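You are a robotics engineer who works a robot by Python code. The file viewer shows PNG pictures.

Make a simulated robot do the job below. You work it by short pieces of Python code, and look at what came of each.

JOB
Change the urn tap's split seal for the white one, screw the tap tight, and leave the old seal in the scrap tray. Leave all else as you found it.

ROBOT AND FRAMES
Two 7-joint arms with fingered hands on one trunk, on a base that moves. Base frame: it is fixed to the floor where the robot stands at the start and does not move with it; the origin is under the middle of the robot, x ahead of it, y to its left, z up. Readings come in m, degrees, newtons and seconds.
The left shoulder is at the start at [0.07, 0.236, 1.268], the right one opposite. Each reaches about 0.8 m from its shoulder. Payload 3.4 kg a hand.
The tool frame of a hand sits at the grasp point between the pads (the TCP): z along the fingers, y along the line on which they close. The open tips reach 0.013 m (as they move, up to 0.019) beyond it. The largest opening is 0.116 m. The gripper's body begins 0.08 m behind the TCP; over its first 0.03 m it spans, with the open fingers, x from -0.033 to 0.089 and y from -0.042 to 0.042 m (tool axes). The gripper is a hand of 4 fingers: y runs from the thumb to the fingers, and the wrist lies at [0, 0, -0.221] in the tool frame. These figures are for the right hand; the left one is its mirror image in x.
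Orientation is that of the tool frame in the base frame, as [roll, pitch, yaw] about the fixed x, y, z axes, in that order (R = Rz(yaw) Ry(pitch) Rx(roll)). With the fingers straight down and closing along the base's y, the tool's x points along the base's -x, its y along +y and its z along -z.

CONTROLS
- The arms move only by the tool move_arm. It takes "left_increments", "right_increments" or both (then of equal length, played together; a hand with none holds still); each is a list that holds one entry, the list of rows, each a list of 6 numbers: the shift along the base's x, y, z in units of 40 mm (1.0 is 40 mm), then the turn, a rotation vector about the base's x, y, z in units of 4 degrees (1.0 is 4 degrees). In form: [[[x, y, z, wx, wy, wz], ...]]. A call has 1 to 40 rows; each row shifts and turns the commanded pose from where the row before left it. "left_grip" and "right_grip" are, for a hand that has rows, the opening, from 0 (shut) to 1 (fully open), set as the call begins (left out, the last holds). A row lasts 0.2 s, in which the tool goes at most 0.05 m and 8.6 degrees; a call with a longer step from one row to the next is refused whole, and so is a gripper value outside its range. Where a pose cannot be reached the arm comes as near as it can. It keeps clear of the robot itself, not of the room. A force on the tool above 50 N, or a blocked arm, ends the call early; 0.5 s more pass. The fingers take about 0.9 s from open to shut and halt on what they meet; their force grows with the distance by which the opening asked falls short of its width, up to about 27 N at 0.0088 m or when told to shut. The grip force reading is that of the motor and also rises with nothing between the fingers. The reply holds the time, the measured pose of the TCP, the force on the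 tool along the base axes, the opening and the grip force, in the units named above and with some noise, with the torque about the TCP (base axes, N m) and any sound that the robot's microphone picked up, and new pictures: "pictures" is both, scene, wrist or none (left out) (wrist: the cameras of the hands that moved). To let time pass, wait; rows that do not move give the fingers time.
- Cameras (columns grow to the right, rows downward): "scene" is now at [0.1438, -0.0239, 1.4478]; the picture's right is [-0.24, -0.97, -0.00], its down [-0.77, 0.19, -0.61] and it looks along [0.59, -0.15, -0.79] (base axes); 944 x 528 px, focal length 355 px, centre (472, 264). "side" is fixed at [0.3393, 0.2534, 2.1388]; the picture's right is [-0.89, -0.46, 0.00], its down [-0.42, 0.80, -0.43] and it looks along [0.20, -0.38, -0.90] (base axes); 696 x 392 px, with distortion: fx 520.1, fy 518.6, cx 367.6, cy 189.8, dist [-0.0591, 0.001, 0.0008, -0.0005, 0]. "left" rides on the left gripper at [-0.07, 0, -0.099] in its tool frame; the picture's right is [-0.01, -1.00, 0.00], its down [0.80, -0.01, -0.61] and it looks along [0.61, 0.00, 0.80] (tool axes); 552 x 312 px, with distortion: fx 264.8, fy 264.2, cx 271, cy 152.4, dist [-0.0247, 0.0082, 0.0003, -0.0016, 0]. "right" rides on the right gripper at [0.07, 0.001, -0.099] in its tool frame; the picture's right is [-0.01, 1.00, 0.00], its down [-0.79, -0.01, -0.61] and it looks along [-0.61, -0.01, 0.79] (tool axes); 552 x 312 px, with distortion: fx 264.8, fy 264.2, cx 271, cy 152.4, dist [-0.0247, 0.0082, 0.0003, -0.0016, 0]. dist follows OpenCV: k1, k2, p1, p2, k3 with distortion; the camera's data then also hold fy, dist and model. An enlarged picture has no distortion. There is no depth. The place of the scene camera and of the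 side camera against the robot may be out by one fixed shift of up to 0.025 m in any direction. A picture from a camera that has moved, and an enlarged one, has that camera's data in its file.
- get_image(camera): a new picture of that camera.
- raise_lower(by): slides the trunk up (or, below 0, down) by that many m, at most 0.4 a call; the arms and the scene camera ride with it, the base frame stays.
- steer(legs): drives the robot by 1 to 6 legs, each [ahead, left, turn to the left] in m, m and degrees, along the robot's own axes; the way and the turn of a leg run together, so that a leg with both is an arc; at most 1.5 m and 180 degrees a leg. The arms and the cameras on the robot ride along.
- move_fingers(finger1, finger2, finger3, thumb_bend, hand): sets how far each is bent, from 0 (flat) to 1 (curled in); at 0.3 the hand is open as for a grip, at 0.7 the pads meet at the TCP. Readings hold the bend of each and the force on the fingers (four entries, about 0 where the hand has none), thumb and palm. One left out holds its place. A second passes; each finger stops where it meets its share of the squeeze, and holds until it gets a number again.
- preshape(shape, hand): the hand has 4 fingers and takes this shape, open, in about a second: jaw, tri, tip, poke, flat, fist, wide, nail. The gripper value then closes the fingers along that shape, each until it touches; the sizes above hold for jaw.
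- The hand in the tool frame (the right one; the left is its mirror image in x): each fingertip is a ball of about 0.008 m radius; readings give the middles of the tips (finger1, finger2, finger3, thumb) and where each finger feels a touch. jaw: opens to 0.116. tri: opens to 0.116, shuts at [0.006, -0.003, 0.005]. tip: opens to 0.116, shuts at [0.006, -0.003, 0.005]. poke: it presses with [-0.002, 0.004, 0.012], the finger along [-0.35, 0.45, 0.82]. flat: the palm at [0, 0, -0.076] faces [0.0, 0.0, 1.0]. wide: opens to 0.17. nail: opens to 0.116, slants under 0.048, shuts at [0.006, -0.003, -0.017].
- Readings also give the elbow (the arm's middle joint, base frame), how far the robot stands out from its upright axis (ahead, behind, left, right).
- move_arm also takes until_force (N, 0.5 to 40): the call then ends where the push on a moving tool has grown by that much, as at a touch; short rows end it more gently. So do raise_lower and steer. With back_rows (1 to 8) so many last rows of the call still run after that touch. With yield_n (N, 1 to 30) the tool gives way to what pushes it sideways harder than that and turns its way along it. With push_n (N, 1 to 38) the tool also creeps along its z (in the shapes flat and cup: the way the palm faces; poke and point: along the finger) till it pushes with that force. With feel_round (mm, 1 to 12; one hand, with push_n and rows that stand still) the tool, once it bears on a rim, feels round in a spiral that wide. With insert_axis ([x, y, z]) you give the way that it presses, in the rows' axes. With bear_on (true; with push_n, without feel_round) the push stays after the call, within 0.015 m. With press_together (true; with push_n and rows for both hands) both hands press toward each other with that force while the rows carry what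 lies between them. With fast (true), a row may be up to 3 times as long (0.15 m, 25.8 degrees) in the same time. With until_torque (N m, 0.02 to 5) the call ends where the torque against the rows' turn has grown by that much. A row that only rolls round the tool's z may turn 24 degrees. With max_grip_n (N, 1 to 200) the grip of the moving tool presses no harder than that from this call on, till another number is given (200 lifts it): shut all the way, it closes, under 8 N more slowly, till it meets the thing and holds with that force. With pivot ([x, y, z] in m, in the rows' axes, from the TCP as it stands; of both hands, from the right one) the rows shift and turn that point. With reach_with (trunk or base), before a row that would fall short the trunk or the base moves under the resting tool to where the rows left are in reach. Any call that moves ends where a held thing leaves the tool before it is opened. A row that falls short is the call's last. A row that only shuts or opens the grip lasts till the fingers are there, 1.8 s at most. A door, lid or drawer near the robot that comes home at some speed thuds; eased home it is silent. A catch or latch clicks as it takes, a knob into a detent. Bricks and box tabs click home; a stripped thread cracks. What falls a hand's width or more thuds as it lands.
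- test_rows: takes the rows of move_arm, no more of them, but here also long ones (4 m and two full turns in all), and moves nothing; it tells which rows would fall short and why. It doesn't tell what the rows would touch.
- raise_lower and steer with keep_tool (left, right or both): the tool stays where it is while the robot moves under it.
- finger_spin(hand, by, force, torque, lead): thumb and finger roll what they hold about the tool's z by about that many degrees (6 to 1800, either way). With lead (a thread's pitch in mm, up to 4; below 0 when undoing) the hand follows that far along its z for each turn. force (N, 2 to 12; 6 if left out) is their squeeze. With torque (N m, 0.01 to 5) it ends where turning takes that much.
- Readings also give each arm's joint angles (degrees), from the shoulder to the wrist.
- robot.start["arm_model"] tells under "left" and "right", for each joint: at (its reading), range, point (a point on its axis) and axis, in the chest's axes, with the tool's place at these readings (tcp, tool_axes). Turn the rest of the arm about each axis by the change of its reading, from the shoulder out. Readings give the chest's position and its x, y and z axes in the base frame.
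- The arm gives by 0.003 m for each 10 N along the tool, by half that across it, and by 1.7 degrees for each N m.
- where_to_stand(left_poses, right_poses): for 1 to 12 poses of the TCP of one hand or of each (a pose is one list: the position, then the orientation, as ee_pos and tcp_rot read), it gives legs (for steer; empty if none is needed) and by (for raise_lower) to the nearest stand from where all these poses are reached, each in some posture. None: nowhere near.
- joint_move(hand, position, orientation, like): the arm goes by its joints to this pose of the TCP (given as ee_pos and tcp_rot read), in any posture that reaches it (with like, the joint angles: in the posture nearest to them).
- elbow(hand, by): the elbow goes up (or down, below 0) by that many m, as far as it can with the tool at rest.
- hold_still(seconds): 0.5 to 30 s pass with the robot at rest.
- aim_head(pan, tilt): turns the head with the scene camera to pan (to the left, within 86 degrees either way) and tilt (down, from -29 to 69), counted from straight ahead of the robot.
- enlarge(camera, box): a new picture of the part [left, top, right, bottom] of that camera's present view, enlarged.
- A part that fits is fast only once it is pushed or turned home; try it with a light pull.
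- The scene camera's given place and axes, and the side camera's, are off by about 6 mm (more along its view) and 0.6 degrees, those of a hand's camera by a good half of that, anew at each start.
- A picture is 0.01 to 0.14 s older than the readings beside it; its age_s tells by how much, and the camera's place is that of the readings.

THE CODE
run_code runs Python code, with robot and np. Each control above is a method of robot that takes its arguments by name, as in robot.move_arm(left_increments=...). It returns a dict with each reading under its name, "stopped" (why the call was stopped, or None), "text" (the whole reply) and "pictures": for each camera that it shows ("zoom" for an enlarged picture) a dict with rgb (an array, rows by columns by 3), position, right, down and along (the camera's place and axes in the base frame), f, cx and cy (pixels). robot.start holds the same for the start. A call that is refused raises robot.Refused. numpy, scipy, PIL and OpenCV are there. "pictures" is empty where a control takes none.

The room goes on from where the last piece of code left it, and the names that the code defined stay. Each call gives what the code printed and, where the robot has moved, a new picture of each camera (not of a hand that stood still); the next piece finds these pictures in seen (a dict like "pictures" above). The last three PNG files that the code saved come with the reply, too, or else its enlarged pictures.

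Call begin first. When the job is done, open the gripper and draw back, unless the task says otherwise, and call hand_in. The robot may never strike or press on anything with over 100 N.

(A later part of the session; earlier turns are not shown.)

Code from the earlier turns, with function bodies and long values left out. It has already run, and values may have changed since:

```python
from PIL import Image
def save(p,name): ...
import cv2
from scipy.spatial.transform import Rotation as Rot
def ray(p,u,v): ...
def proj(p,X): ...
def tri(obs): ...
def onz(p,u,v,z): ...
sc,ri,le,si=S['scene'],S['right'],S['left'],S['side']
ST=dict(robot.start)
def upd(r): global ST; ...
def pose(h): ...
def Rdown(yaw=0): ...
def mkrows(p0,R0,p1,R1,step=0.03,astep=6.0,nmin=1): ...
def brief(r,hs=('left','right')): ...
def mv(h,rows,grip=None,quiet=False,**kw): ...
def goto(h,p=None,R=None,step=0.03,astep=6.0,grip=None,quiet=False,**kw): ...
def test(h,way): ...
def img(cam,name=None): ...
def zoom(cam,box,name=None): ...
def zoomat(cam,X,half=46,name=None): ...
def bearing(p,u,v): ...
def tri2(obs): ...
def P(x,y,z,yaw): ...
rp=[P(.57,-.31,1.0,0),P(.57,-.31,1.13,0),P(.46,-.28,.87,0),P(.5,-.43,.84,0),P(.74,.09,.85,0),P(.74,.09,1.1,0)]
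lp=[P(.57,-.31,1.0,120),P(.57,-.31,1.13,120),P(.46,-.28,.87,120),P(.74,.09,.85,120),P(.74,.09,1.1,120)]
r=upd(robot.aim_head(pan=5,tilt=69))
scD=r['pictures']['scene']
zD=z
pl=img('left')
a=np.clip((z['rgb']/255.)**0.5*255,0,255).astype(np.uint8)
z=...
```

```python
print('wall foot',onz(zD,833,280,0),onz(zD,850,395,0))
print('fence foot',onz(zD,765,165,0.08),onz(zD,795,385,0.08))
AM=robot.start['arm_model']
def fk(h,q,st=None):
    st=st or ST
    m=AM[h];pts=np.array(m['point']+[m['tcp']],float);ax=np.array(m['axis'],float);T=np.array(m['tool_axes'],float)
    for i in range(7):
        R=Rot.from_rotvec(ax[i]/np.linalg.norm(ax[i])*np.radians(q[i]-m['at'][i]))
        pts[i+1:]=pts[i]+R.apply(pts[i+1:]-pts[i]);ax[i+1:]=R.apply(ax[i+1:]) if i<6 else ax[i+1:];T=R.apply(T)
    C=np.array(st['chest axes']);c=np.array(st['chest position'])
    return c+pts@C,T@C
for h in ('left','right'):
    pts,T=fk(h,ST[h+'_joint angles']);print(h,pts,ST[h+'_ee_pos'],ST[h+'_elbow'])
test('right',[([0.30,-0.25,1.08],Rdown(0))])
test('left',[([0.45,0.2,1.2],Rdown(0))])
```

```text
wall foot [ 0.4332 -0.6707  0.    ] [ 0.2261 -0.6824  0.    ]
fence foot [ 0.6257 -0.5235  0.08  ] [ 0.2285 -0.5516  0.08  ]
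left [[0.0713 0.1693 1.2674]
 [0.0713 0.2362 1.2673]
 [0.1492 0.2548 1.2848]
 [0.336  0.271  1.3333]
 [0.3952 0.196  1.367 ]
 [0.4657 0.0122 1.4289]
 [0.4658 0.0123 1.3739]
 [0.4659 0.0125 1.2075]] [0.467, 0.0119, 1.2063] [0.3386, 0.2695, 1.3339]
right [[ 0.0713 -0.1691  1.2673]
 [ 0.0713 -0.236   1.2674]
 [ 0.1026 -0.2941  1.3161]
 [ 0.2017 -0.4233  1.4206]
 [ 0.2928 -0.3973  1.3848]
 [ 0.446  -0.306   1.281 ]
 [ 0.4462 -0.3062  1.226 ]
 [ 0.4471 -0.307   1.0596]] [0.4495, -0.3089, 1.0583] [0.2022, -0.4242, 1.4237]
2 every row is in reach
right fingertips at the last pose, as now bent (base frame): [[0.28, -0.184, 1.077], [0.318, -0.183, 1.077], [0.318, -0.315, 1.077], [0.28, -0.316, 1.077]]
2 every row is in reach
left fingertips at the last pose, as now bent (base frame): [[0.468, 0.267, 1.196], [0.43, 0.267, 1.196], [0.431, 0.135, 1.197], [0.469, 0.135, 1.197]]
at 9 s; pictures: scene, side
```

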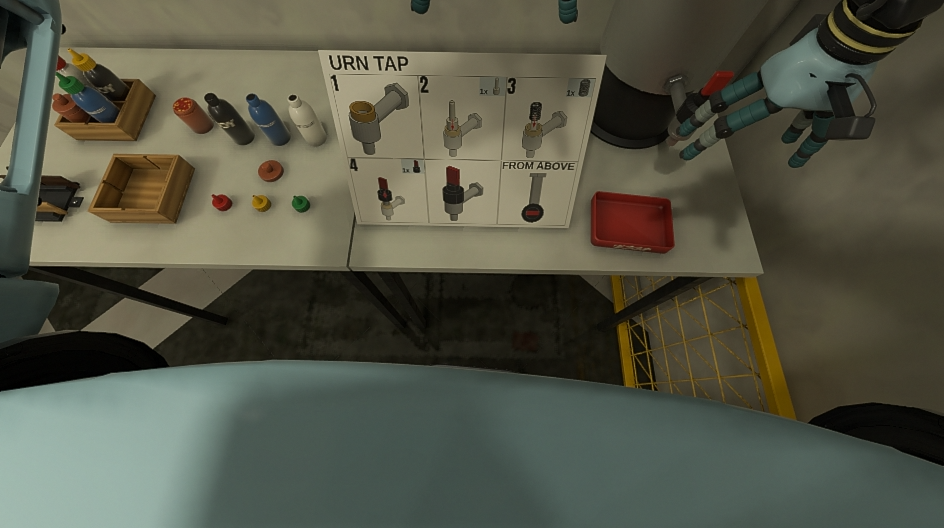

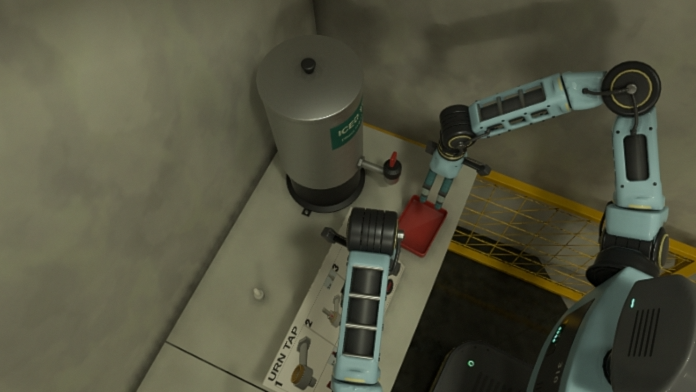

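```python
r=goto('left',[0.42,0.25,1.2],Rdown(0))
r=goto('right',[0.32,-0.16,1.08],Rdown(0))
print(r['stands out'])
def w_of(b,p):
    c,s=np.cos(np.radians(b[2])),np.sin(np.radians(b[2]));return np.array([b[0]+c*p[0]-s*p[1],b[1]+s*p[0]+c*p[1],p[2]])
for k in ('left_ee_pos','right_ee_pos','left_elbow','right_elbow'): print(k,w_of((0.19,-0.06,-20),ST[k]))
```

```text
t=12.1 stop=None
 left p=[0.4185, 0.2468, 1.2032] rot=[-179.8, 0.1, -180.0] F=[0.5, -0.1, -0.3] M=[-0.03, -0.01, 0.03] w=0.1161 gf=0.1 q=[109.5, 60.5, -84.2, 110.0, -72.6, 107.4, -37.3] elb=[0.2163, 0.459, 1.3229]
  left joints allow a turn about the tool's z of: [130.0, -210.0]
t=14.4 stop=None
 right p=[0.3223, -0.16, 1.0801] rot=[-179.9, -0.1, -180.0] F=[0.3, 0.7, 0.2] M=[0.01, 0.0, -0.02] w=0.116 gf=0.1 q=[-29.9, 139.8, 38.3, 137.9, -61.3, 58.6, 159.0] elb=[0.1977, -0.3983, 1.4477]
  right joints allow a turn about the tool's z of: [20.0, -340.0]
[0.514, 0.263, 0.527, 0.473]
left_ee_pos [0.6679 0.0287 1.2034]
right_ee_pos [ 0.4381 -0.3206  1.0801]
left_elbow [0.5545 0.2955 1.3229]
right_elbow [ 0.2396 -0.5019  1.4477]
at 14 s; pictures: scene, right, left, side
```

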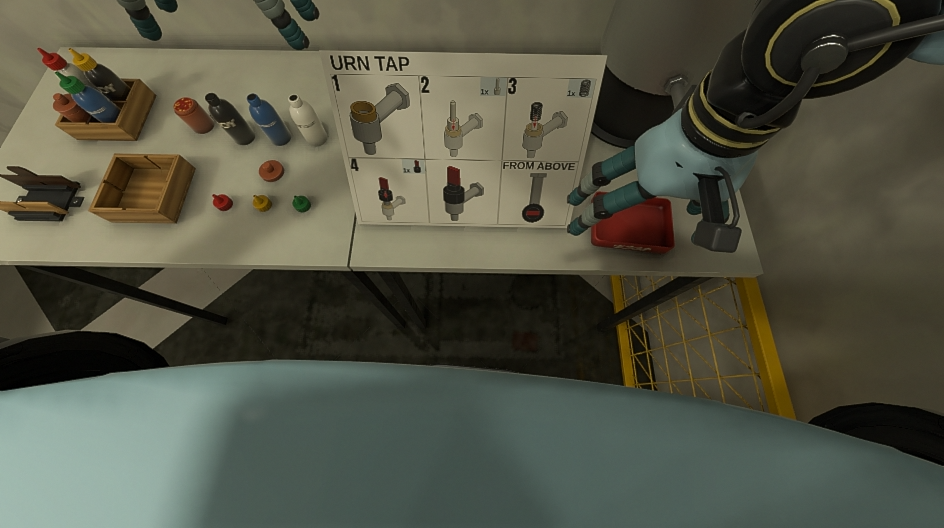

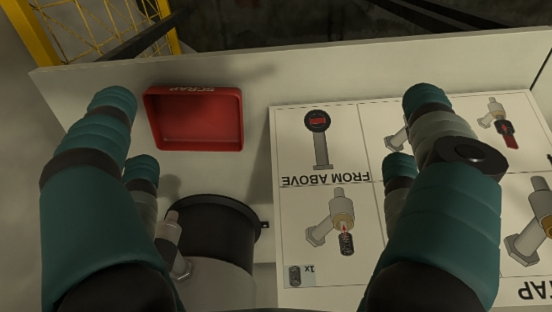

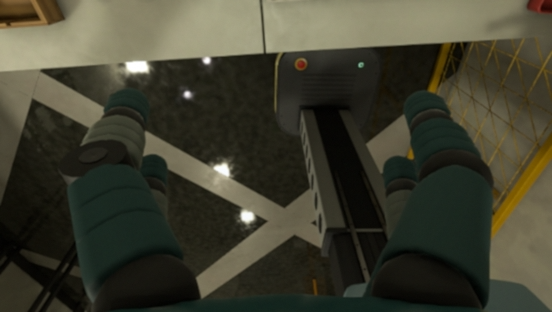

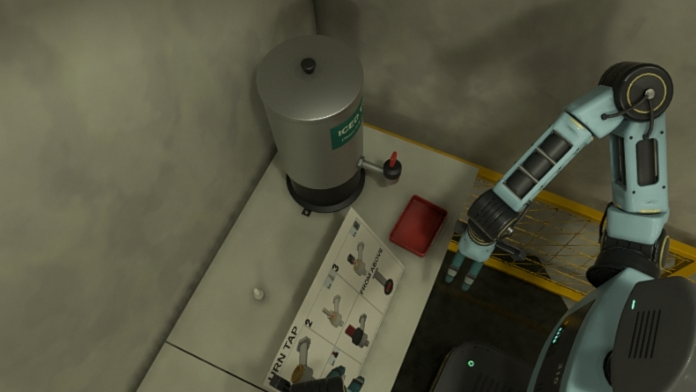

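```python
REF_side=seen['side']; REF_scene=scD
upd(robot.aim_head(pan=0,tilt=50))
r=upd(robot.steer(legs=[[0,0,-20],[0.199,0.009,0]])); brief(r); print(r['robot x, y, heading'],r['stands out'],r['chest position'])
```

```text
t=19.0 stop=None
 left p=[0.6735, 0.0251, 1.2019] rot=[-179.7, 0.0, 159.7] F=[-0.9, 0.6, -0.6] M=[0.04, 0.03, 0.0] w=0.1161 gf=0.1 q=[109.4, 60.4, -84.3, 109.8, -72.7, 107.4, -37.4] elb=[0.5575, 0.292, 1.3258]
 right p=[0.4398, -0.3236, 1.0791] rot=[-179.9, -0.2, 159.5] F=[0.6, 0.3, 0.2] M=[0.01, -0.02, 0.01] w=0.116 gf=0.2 q=[-29.9, 139.8, 38.1, 137.8, -61.3, 58.6, 158.8] elb=[0.2426, -0.5058, 1.4474]
[0.1925, -0.0617, -20.5] [0.516, 0.263, 0.527, 0.473] [0.1977, -0.0622, 1.2682]
at 19 s; pictures: scene, right, left, side
```

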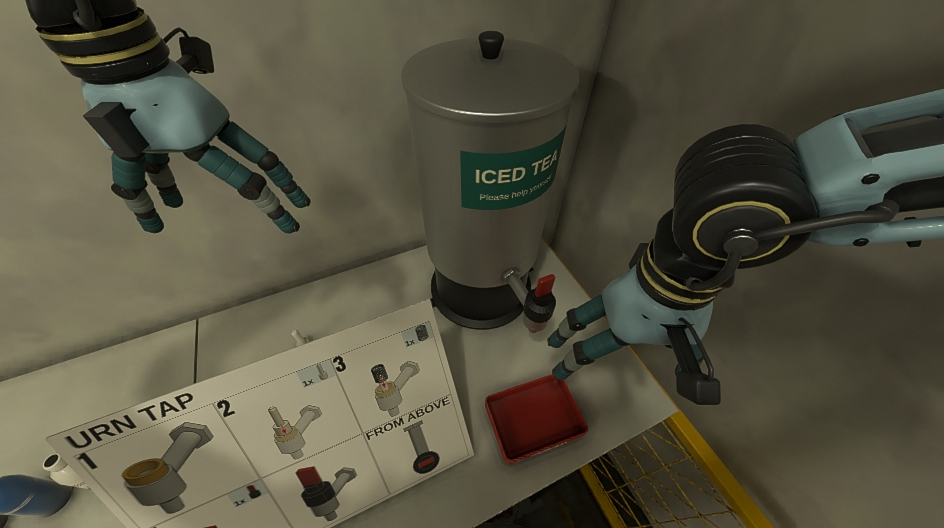

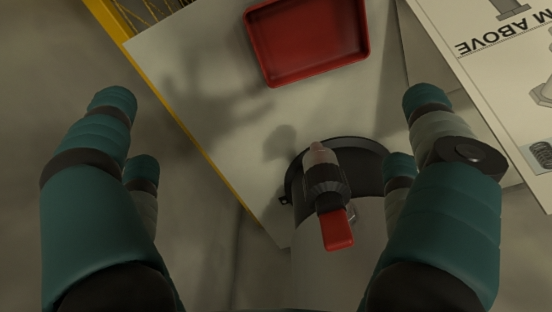

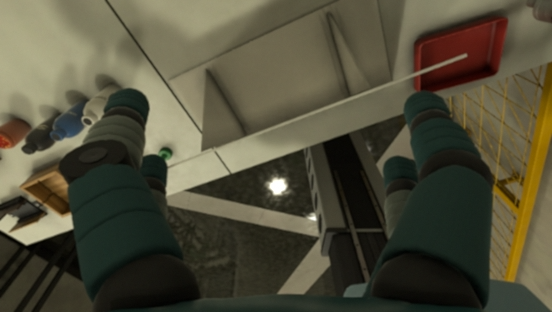

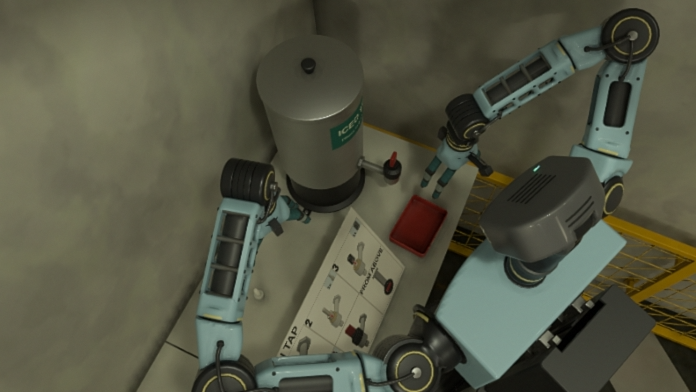

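```python
V=[]
T0=np.array([0.57,-0.31,1.0])
for i,(yaw,d,z) in enumerate([(-25,0.09,1.0),(20,0.09,1.0),(65,0.09,1.0)]):
    a=np.radians(yaw)
    r=goto('right',[T0[0]-d*np.cos(a),T0[1]-d*np.sin(a),z+0.03],Rdown(yaw))
    robot.hold_still(seconds=0.5)
    V.append(zoomat('right',[0.57,-0.31,0.995],150,'v%d.png'%i))
```

```text
t=20.1 stop=None
 right p=[0.4785, -0.2843, 1.0421] rot=[179.9, -0.2, 156.0] F=[-0.5, 0.2, -0.4] M=[0.05, 0.01, -0.04] w=0.116 gf=0.0 q=[-50.5, 146.9, 50.9, 129.0, -71.2, 59.7, 172.8] elb=[0.3144, -0.4992, 1.4099]
  right hand out of reach, approached as far as the arm can: row 3 (row 3: joint 2, 7 at its end (1 is at the shoulder); short by 0.017 m and 1.0 degrees) | right joints allow a turn about the tool's z of: [0.0, -340.0]
t=22.7 stop=None
 right p=[0.485, -0.3397, 1.0272] rot=[-179.9, 0.1, -159.8] F=[-0.1, -0.8, 0.3] M=[0.01, -0.01, -0.04] w=0.116 gf=0.1 q=[-54.0, 136.2, 48.3, 127.3, -77.6, 63.5, 120.6] elb=[0.2836, -0.5323, 1.3783]
  right joints allow a turn about the tool's z of: [50.0, -290.0]
t=25.2 stop=None
 right p=[0.531, -0.3912, 1.0322] rot=[179.6, 0.2, -115.1] F=[0.5, 0.1, 0.5] M=[0.05, 0.01, -0.01] w=0.116 gf=0.0 q=[-56.2, 135.0, 48.2, 114.0, -73.7, 66.4, 61.7] elb=[0.2858, -0.5365, 1.3661]
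  right joints allow a turn about the tool's z of: [110.0, -230.0]
at 26 s; pictures: scene, right, side, v0.png, v1.png, v2.png
```

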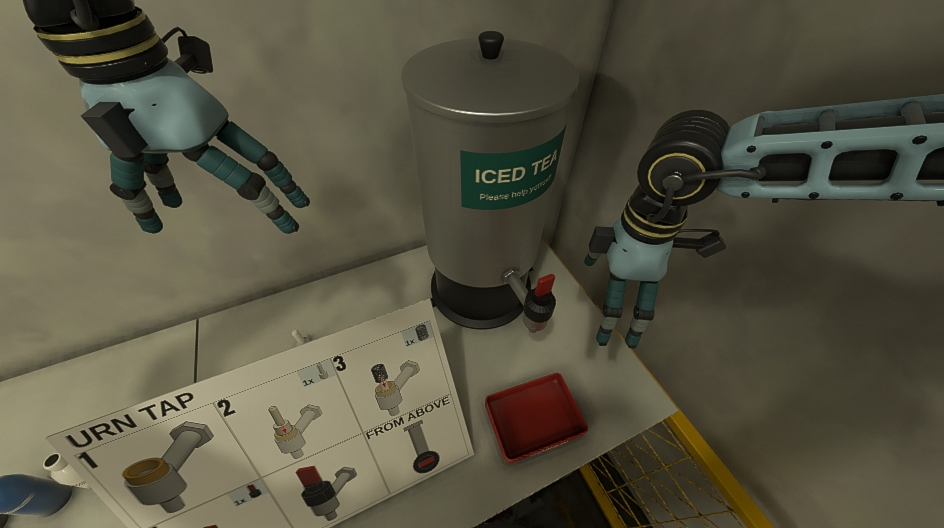

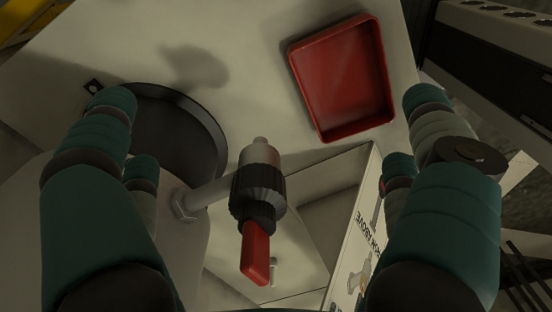

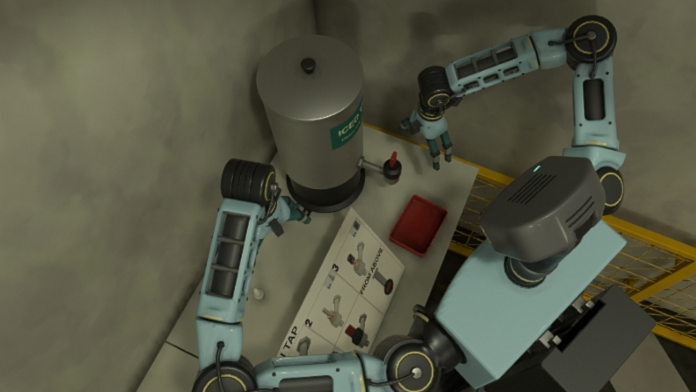

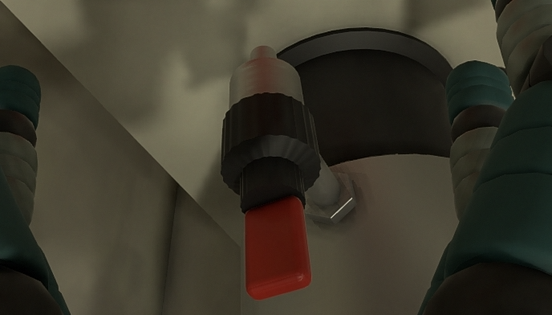

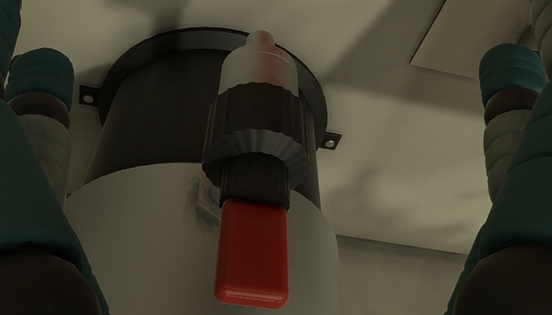

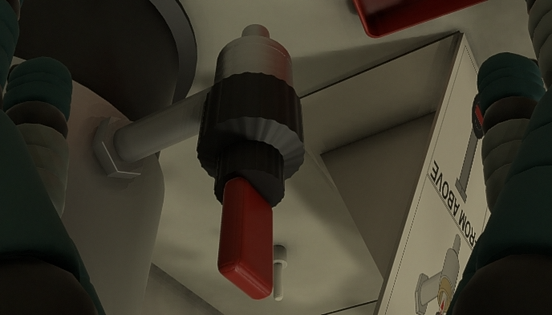

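```python
print('handle top',tri([(V[0],279,287),(V[1],252,299),(V[2],245,283)]))
print('spout end',tri([(V[0],262,54),(V[1],260.5,39),(V[2],255,33)]))
print('axis',tri2([(V[0],270,165),(V[1],256,160),(V[2],250.5,150)]))
def bright(p,g=0.6,s=2):
    a=np.clip((p['rgb']/255.)**g*255,0,255).astype(np.uint8)
    return cv2.resize(a,None,fx=s,fy=s,interpolation=cv2.INTER_CUBIC)
def overlay(p,circles=(),pts=(),name=None,g=0.6,s=2,lines=()):
    a=bright(p,g,s).copy()
    def q(X): return (proj(p,X)+0.5)*s-0.5
    for c,rad in circles:
        for t in np.linspace(0,2*np.pi,48,endpoint=False):
            u,v=q(np.array(c)+rad*np.array([np.cos(t),np.sin(t),0]))
            if abs(u)<5000 and abs(v)<5000: cv2.circle(a,(int(round(u)),int(round(v))),1,(0,255,0),-1)
    for X in pts:
        u,v=q(X);cv2.drawMarker(a,(int(round(u)),int(round(v))),(0,255,255),cv2.MARKER_CROSS,10,1)
    for A,B in lines:
        cv2.line(a,tuple(int(round(x)) for x in q(A)),tuple(int(round(x)) for x in q(B)),(255,255,0),1)
    if name: Image.fromarray(a).save(name)
    return a
ax=tri2([(V[0],270,165),(V[1],256,160),(V[2],250.5,150)])[0]
def near_z(p,u,v,ax,rad):
    o,d=ray(p,u,v);D=np.linalg.norm(ax-o[:2])-rad;return o[2]+d[2]*D/np.linalg.norm(d[:2])
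def rad_at(p,u,v,ax):
    o,d=bearing(p,u,v);e=ax-o;return abs(e[0]*d[1]-e[1]*d[0])
p=V[2]
print('ring r',rad_at(p,197,150,ax),rad_at(p,304,150,ax),'neck r',rad_at(p,216,185,ax),rad_at(p,284,188,ax),'body r',rad_at(p,216,65,ax),rad_at(p,292,68,ax))
print('ring bottom',near_z(p,253,72,ax,.0235),'ring top',near_z(p,252,117,ax,.0235),'neck bottom',near_z(p,251,141,ax,.014),'neck top',near_z(p,250,167,ax,.014),'body bottom',near_z(p,255,36,ax,.019))
print('urn bolts',tri([(V[1],88,99),(seen['right'],93,89)]))
```

```text
handle top (array([ 0.5788, -0.3149,  1.0505]), [0.0004, 0.0003, 0.0002])
spout end (array([ 0.5786, -0.3162,  0.9047]), [0.0009, 0.0003, 0.0009])
axis (array([ 0.5787, -0.3157]), [-0.0002, 0.0003, -0.0002])
ring r 0.022770264551423683 0.022826802387844708 neck r 0.013210664806031544 0.013905895450977986 body r 0.020154801746876574 0.019459666330315255
ring bottom 0.9684958434197792 ring top 0.9963007083276488 neck bottom 1.0003258926963872 neck top 1.013422847163105 body bottom 0.934799621422921
urn bolts (array([ 0.7853, -0.4255,  0.7908]), [0.0005, 0.0005])
at 26 s; pictures: none, as the robot has not moved
```

```python
AX=np.array([0.5787,-0.3157])
sc2=seen['scene'];si2=seen['side'];r2=seen['right']
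print('knob',tri([(si2,308,65),(sc2,491,38)]))
print('handle top via scene/side',tri([(si2,394,153),(sc2,547,277)]), proj(sc2,[*AX,1.0505]),proj(si2,[*AX,1.0505]))
print('nut',tri([(V[2],112,148),(V[0],333,196)]))
UC=np.array([0.772,-0.302])
print('urn r', rad_at(V[2],163,190,UC), rad_at(V[1],338,260,UC), rad_at(V[1],66,205,UC),rad_at(V[0],241,260,UC))
overlay(V[2],[([*AX,.9685],.023),([*AX,.995],.023),([*AX,1.013],.0135),([*UC,.92],.115)],name='a.png');
overlay(V[1],[([*AX,.9685],.023),([*AX,.995],.023),([*AX,1.013],.0135),([*UC,.92],.115)],name='b.png');
zoom('scene',[590,180,750,360],'c.png');
```

```text
knob (array([ 0.7608, -0.2936,  1.3037]), [0.0013, 0.0013])
handle top via scene/side (array([ 0.5604, -0.2998,  1.0937]), [0.0004, 0.0004]) [546.162  282.8486] [389.2149 153.9087]
nut (array([ 0.6719, -0.3082,  0.9484]), [0.0012, 0.0012])
urn r 0.1034203086092326 0.10713735079146214 0.10377532886571755 0.1071566205579303
at 26 s; pictures: a.png, b.png, c.png
```

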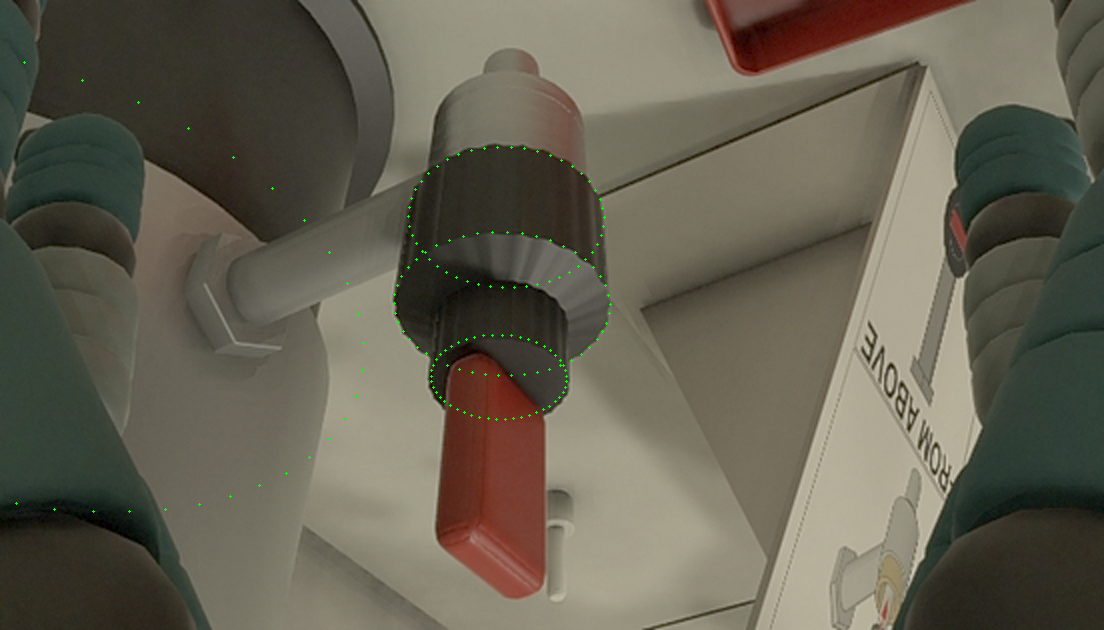

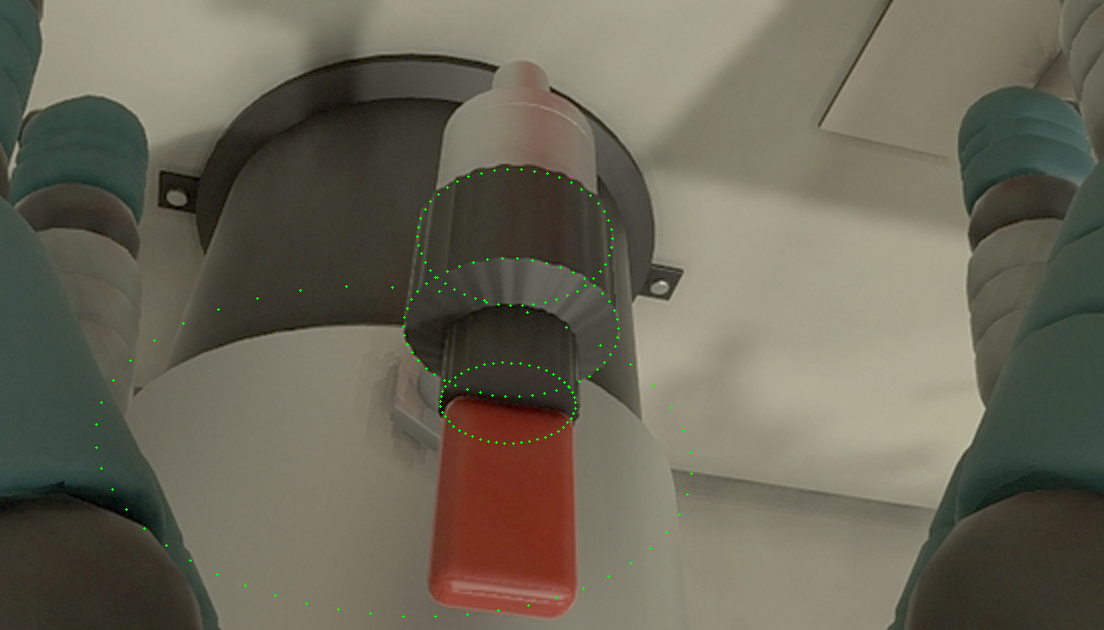

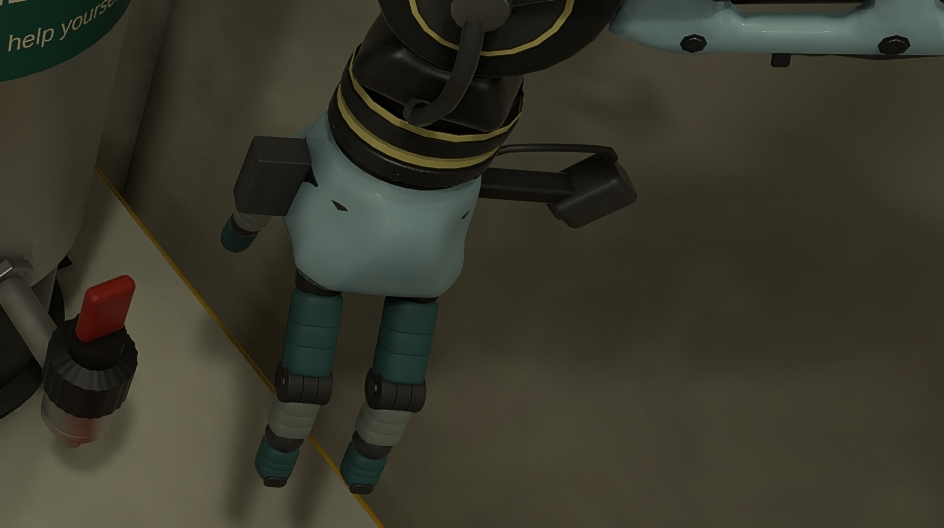

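```python
r=goto('right',[0.531,-0.391,1.10],Rdown(65),quiet=True)
r=goto('right',[*AX,1.10],Rdown(-15),grip=0.7)
test('right',[([*AX,0.987],Rdown(-15)),([*AX,0.987],Rdown(60)),([*AX,0.987],Rdown(130))])
print(r['stands out'],r['right_fingertips'])
upd(robot.aim_head(pan=-15,tilt=52))
```

```text
t=30.1 stop=None
 right p=[0.5802, -0.3142, 1.1008] rot=[-179.8, 0.2, 164.8] F=[0.6, 0.3, 0.0] M=[-0.02, 0.0, -0.02] w=0.0821 gf=0.0 q=[-65.3, 146.7, 70.9, 103.2, -71.4, 80.9, 149.8] elb=[0.3415, -0.5045, 1.3601]
  right joints allow a turn about the tool's z of: [20.0, -320.0]
10 right hand would fall short: row 1, 2, 3, 4, 5, 6, 7, 8, 9, 10 (row 1: joint 1, 2 at its end (1 is at the shoulder); short by 0.029 m and 0.0 degrees; another posture of the arm reaches the last pose; with reach_with the robot looks for a place from which the rows are in reach)
right fingertips at the last pose, as now bent (base frame): [[0.553, -0.362, 0.982], [0.529, -0.333, 0.982], [0.602, -0.272, 0.981], [0.626, -0.301, 0.981]]
[0.514, 0.263, 0.528, 0.432] [[0.0182, 0.0483, 0.0049], [-0.0186, 0.0482, 0.0051], [-0.0187, -0.0476, 0.0053], [0.0192, -0.0479, 0.0043]]
at 31 s; pictures: scene, right, side
```

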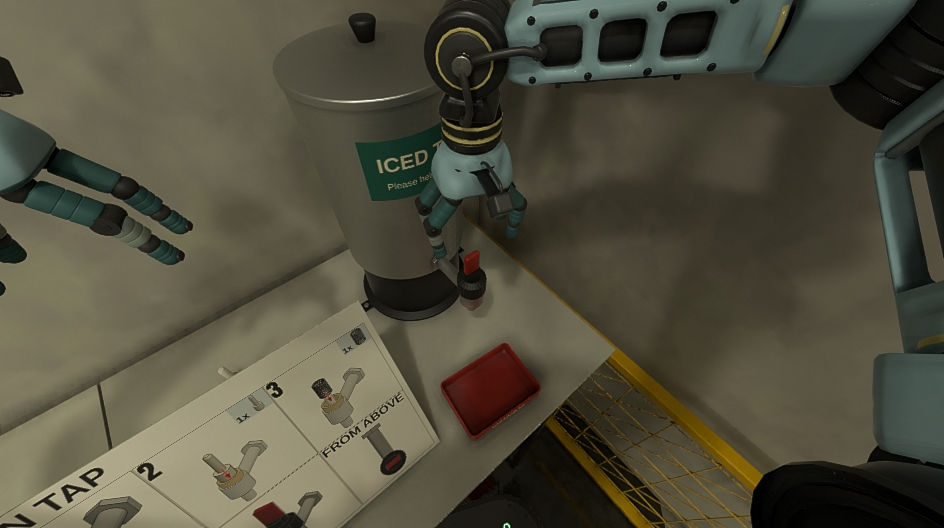

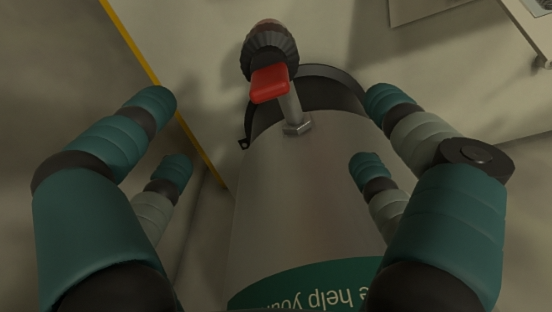

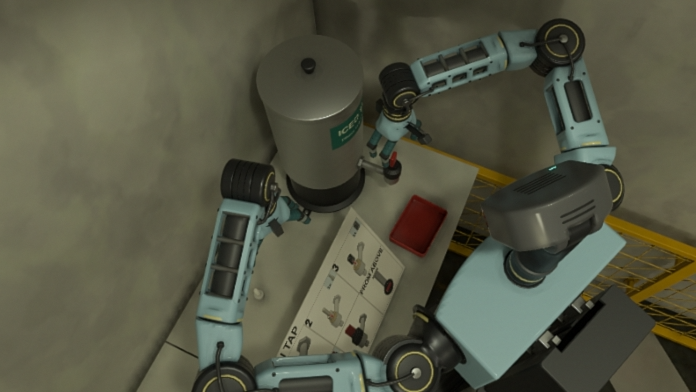

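```python
r=goto('right',[0.44,-0.33,1.15],Rdown(0))
r=upd(robot.steer(legs=[[-0.3,0.0,0],[0,0.15,0]])); brief(r); print(r['robot x, y, heading'],r['stands out'])
from scipy.optimize import least_squares
def ik(h,p,R,q0,w=1e-3):
    rng=np.array(AM[h]['range'],float);Rm=R.as_matrix().T
    def f(q):
        pts,T=fk(h,q);return np.r_[pts[-1]-p,0.2*(T-Rm).ravel(),w*np.radians(q-q0)]
    s=least_squares(f,np.clip(q0,rng[:,0]+1,rng[:,1]-1),bounds=(rng[:,0],rng[:,1]));return s.x,np.linalg.norm(s.fun[:12])
b=r['robot x, y, heading']
tp=w_of(b,[0.40,-0.25,1.15])
q1,e=ik('right',tp,Rdown(10),np.array([110,50,-95,105,-72,90,100.]));print(tp,q1,e)
q0=np.array(ST['right_joint angles'])
for s in np.linspace(0,1,9):
    pts,T=fk('right',q0+s*(q1-q0));print(round(s,2),pts[3],pts[5],pts[7])
```

```text
t=33.5 stop=None
 right p=[0.4377, -0.331, 1.1514] rot=[179.8, -0.3, 180.0] F=[-0.3, 0.4, 0.6] M=[0.01, 0.02, 0.01] w=0.0821 gf=0.2 q=[-42.1, 124.8, 64.3, 133.8, -60.7, 83.7, 140.7] elb=[0.223, -0.5483, 1.3933]
  right joints allow a turn about the tool's z of: [50.0, -310.0]
t=36.7 stop=None
 left p=[0.4417, 0.264, 1.2038] rot=[-180.0, 0.1, 159.6] F=[-0.2, 0.5, 0.7] M=[-0.03, -0.03, 0.0] w=0.1161 gf=0.1 q=[109.5, 60.3, -84.2, 109.9, -72.6, 107.4, -37.3] elb=[0.3311, 0.5359, 1.3257]
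 right p=[0.2071, -0.091, 1.1505] rot=[179.6, 0.0, 179.9] F=[0.3, 0.6, -0.4] M=[0.02, -0.03, 0.0] w=0.0821 gf=0.1 q=[-42.1, 124.7, 64.3, 133.8, -60.7, 83.8, 140.6] elb=[-0.0052, -0.3067, 1.392]
[-0.0359, 0.181, -20.1] [0.514, 0.263, 0.523, 0.519]
[ 0.2538 -0.1912  1.15  ] [113.5592  64.8897 -97.0588 117.9747 -74.5083  98.0342 113.2523] 1.2477724714176082e-05
0.0 [-0.0064 -0.3074  1.3909] [ 0.2058 -0.0892  1.3733] [ 0.2059 -0.088   1.1519]
0.12 [-0.0652 -0.3111  1.3918] [ 0.1952 -0.1526  1.3883] [ 0.2055 -0.1602  1.1673]
0.25 [-0.1114 -0.3147  1.3696] [ 0.174  -0.2105  1.3951] [ 0.1948 -0.2103  1.1746]
0.38 [-0.1359 -0.3198  1.3334] [ 0.1567 -0.2538  1.3883] [ 0.1879 -0.2348  1.1699]
0.5 [-0.1352 -0.3267  1.2959] [ 0.1555 -0.2767  1.373 ] [ 0.1933 -0.236   1.1587]
0.62 [-0.1124 -0.3342  1.2697] [ 0.1732 -0.2772  1.3597] [ 0.2095 -0.2205  1.1487]
0.75 [-0.0763 -0.3397  1.264 ] [ 0.2025 -0.2572  1.3557] [ 0.2288 -0.199   1.1437]
0.88 [-0.0388 -0.3399  1.2822] [ 0.2321 -0.2244  1.3611] [ 0.2446 -0.1848  1.1436]
1.0 [-0.0118 -0.3323  1.3214] [ 0.2538 -0.1913  1.3714] [ 0.2538 -0.1912  1.15  ]
at 37 s; pictures: scene, right, left, side
```

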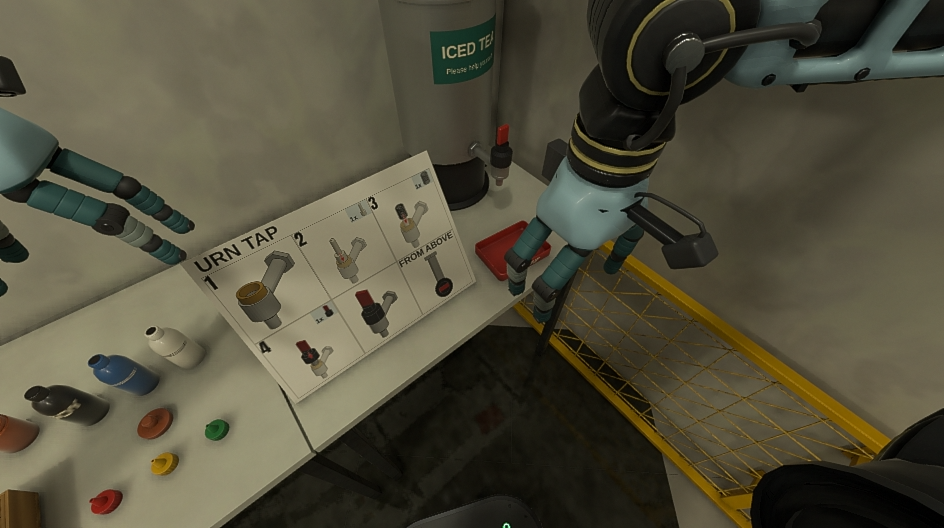

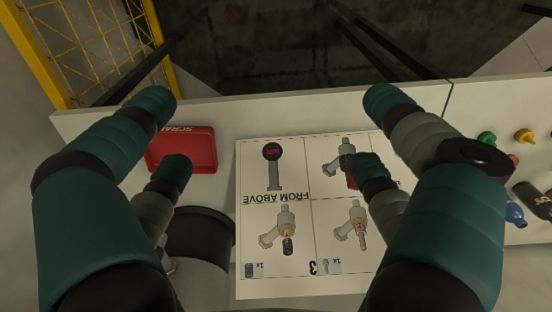

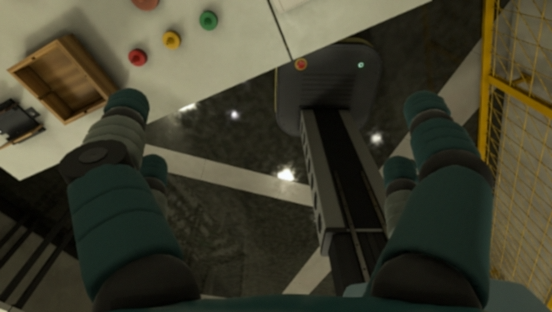

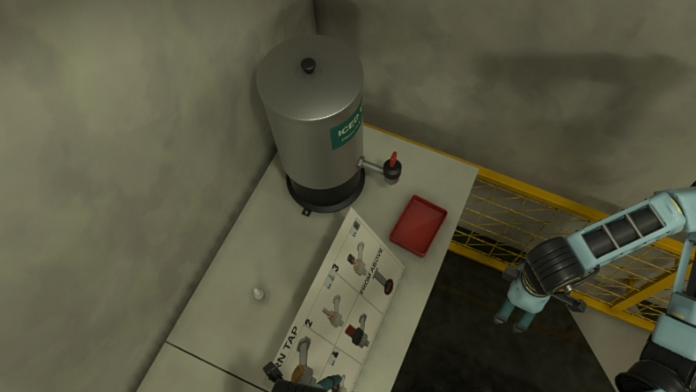

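```python
tp=w_of(b,[0.34,-0.14,1.12])
q1,e=ik('right',tp,Rdown(10),np.array([125,45,-100,115,-72,85,120.]));print(tp,q1,e)
r=upd(robot.joint_move(hand='right',position=[float(x) for x in tp],orientation=P(0,0,0,10)[3:],like=[float(x) for x in q1]));brief(r,('right',));print(r['stands out'])
```

```text
[ 0.2353 -0.0673  1.12  ] [ 121.3079   49.2924 -106.3241  129.865   -69.4818   83.7075  136.2062] 1.2438506477379285e-05
t=41.4 stop=None
 right p=[0.2357, -0.0665, 1.1199] rot=[180.0, -0.3, -170.0] F=[0.1, -0.4, 0.5] M=[-0.02, -0.02, 0.06] w=0.0821 gf=0.1 q=[118.5, 50.4, -103.4, 130.8, -70.6, 85.5, 137.3] elb=[0.0487, -0.3064, 1.3579]
[0.514, 0.263, 0.527, 0.495]
at 41 s; pictures: scene, right, left, side
```

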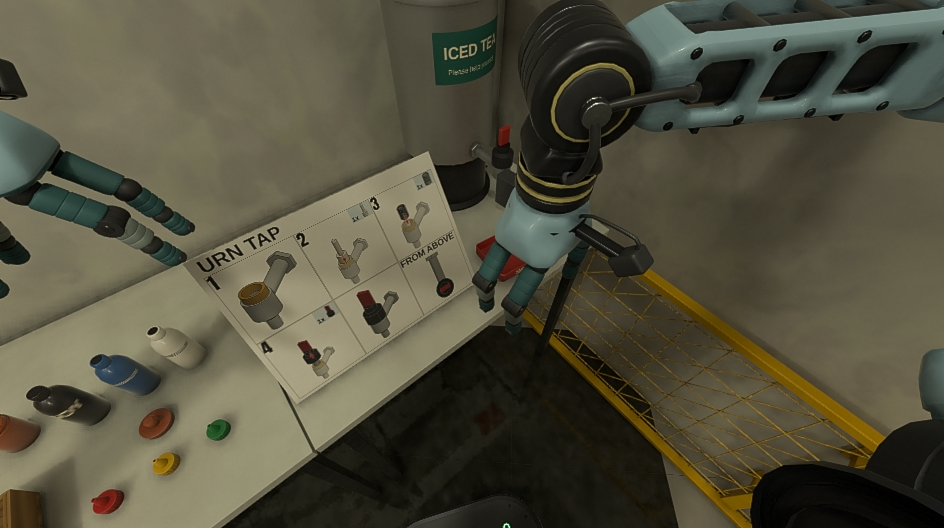

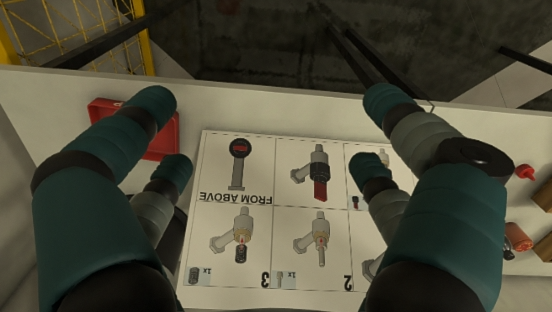

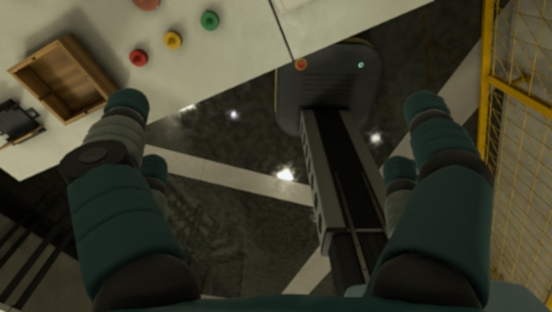

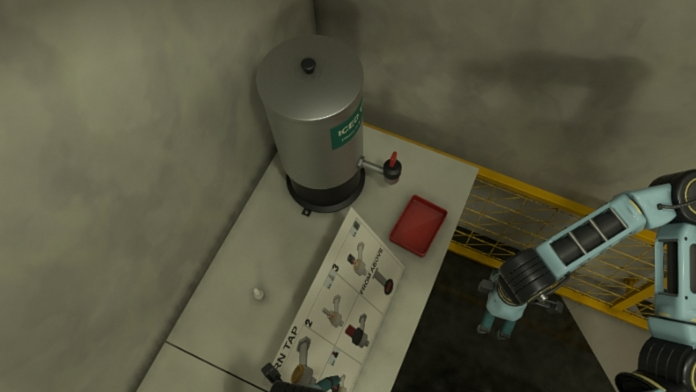

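```python
b=r['robot x, y, heading'];d=np.array([0.19,-0.055])-b[:2];c,s=np.cos(np.radians(b[2])),np.sin(np.radians(b[2]))
ah,lf=c*d[0]+s*d[1],-s*d[0]+c*d[1];print(ah,lf)
r=upd(robot.steer(legs=[[0,float(lf),0],[float(ah),0,0]])); brief(r); print(r['robot x, y, heading'],r['stands out'])
test('right',[([*AX,1.1],Rdown(-15)),([*AX,0.987],Rdown(-15)),([*AX,0.987],Rdown(60)),([*AX,0.987],Rdown(130))])
```

```text
0.29318553601464925 -0.1441217938821287
t=44.9 stop=None
 left p=[0.6675, 0.0343, 1.2034] rot=[-179.9, 0.2, 159.6] F=[-0.7, 0.4, -0.7] M=[0.01, 0.0, 0.02] w=0.1161 gf=0.1 q=[109.9, 60.6, -84.9, 110.2, -72.5, 107.0, -37.3] elb=[0.5574, 0.3018, 1.3281]
 right p=[0.4597, -0.3005, 1.1207] rot=[-179.9, -0.2, -170.1] F=[0.9, 0.2, 0.6] M=[0.02, 0.03, 0.04] w=0.0821 gf=0.1 q=[118.5, 50.3, -103.4, 130.9, -70.5, 85.4, 137.4] elb=[0.2732, -0.54, 1.3584]
[0.196, -0.0534, -20.2] [0.511, 0.263, 0.527, 0.495]
12 every row is in reach
right fingertips at the last pose, as now bent (base frame): [[0.556, -0.362, 0.981], [0.532, -0.333, 0.981], [0.606, -0.271, 0.981], [0.63, -0.3, 0.981]]
at 45 s; pictures: scene, right, left, side
```

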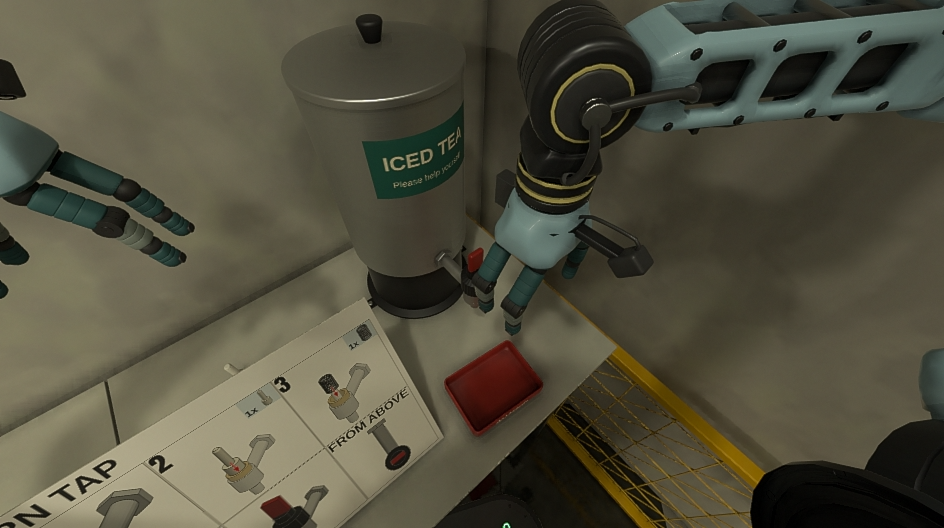

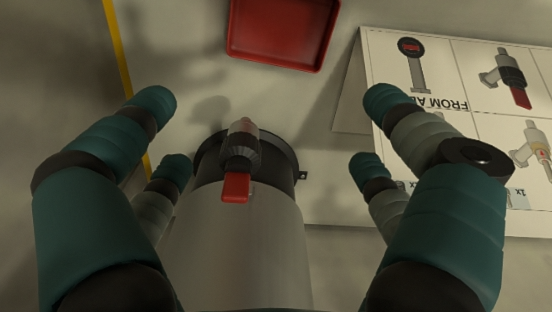

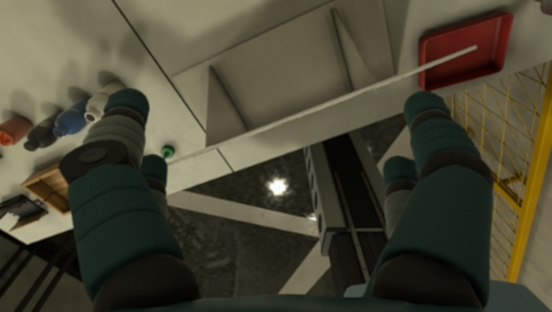

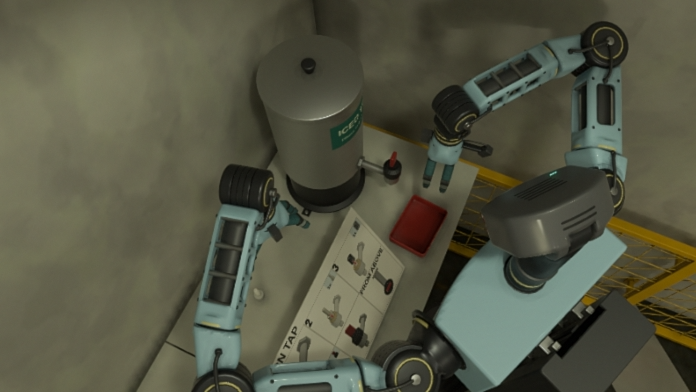

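```python
def model_tap(ax,dz=0): return [([*ax,.9685+dz],.023),([*ax,.995+dz],.023),([*ax,1.013+dz],.0135)]
r=goto('right',[*AX,1.12],Rdown(115))
r=goto('right',[*AX,1.04],Rdown(115),step=0.02)
W=[]
for i,yaw in enumerate([115,50,-15]):
    r=goto('right',[*AX,1.04],Rdown(yaw))
    upd(robot.hold_still(seconds=0.6))
    W.append(zoomat('right',[*AX,1.005],130))
    overlay(W[-1],model_tap(AX),[[*AX,1.0505]],name='v%d.png'%i)
```

```text
t=48.9 stop=None
 right p=[0.5806, -0.3158, 1.1192] rot=[179.8, -0.2, -65.1] F=[0.4, 0.2, 1.1] M=[0.01, -0.01, 0.01] w=0.0821 gf=0.1 q=[105.7, 36.2, -95.9, 102.0, -77.2, 90.9, 20.0] elb=[0.3424, -0.5097, 1.3313]
  right joints allow a turn about the tool's z of: [170.0, -190.0]
t=50.1 stop=None
 right p=[0.5788, -0.313, 1.041] rot=[-180.0, 0.0, -65.2] F=[-0.6, 0.0, -0.3] M=[0.0, -0.01, 0.01] w=0.0821 gf=0.1 q=[99.3, 36.4, -101.9, 104.3, -84.4, 81.8, 21.6] elb=[0.3458, -0.5126, 1.3039]
  right joints allow a turn about the tool's z of: [150.0, -190.0]
t=50.7 stop=None
 right p=[0.5785, -0.3166, 1.0404] rot=[180.0, 0.1, -64.7] F=[0.0, 0.1, 0.1] M=[-0.05, 0.01, 0.0] w=0.0821 gf=0.0 q=[99.2, 36.8, -102.0, 104.2, -84.5, 81.8, 20.6] elb=[0.3436, -0.5097, 1.3028]
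  right joints allow a turn about the tool's z of: [150.0, -190.0]
t=54.0 stop=None
 right p=[0.5784, -0.316, 1.0406] rot=[-180.0, -0.1, -130.4] F=[-0.6, 0.0, 0.3] M=[-0.03, 0.02, 0.0] w=0.0821 gf=0.0 q=[100.3, 36.4, -103.7, 104.1, -83.9, 80.8, 86.1] elb=[0.3454, -0.5124, 1.3067]
  right joints allow a turn about the tool's z of: [90.0, -250.0]
t=57.3 stop=None
 right p=[0.5792, -0.316, 1.0377] rot=[-179.8, 0.1, 165.2] F=[-0.6, -0.1, -1.3] M=[-0.04, 0.0, 0.02] w=0.0821 gf=0.1 q=[101.5, 36.0, -105.6, 104.2, -83.3, 79.3, 150.7] elb=[0.3463, -0.5076, 1.313]
  right joints allow a turn about the tool's z of: [20.0, -320.0]
at 58 s; pictures: scene, right, side, v0.png, v1.png, v2.png
```

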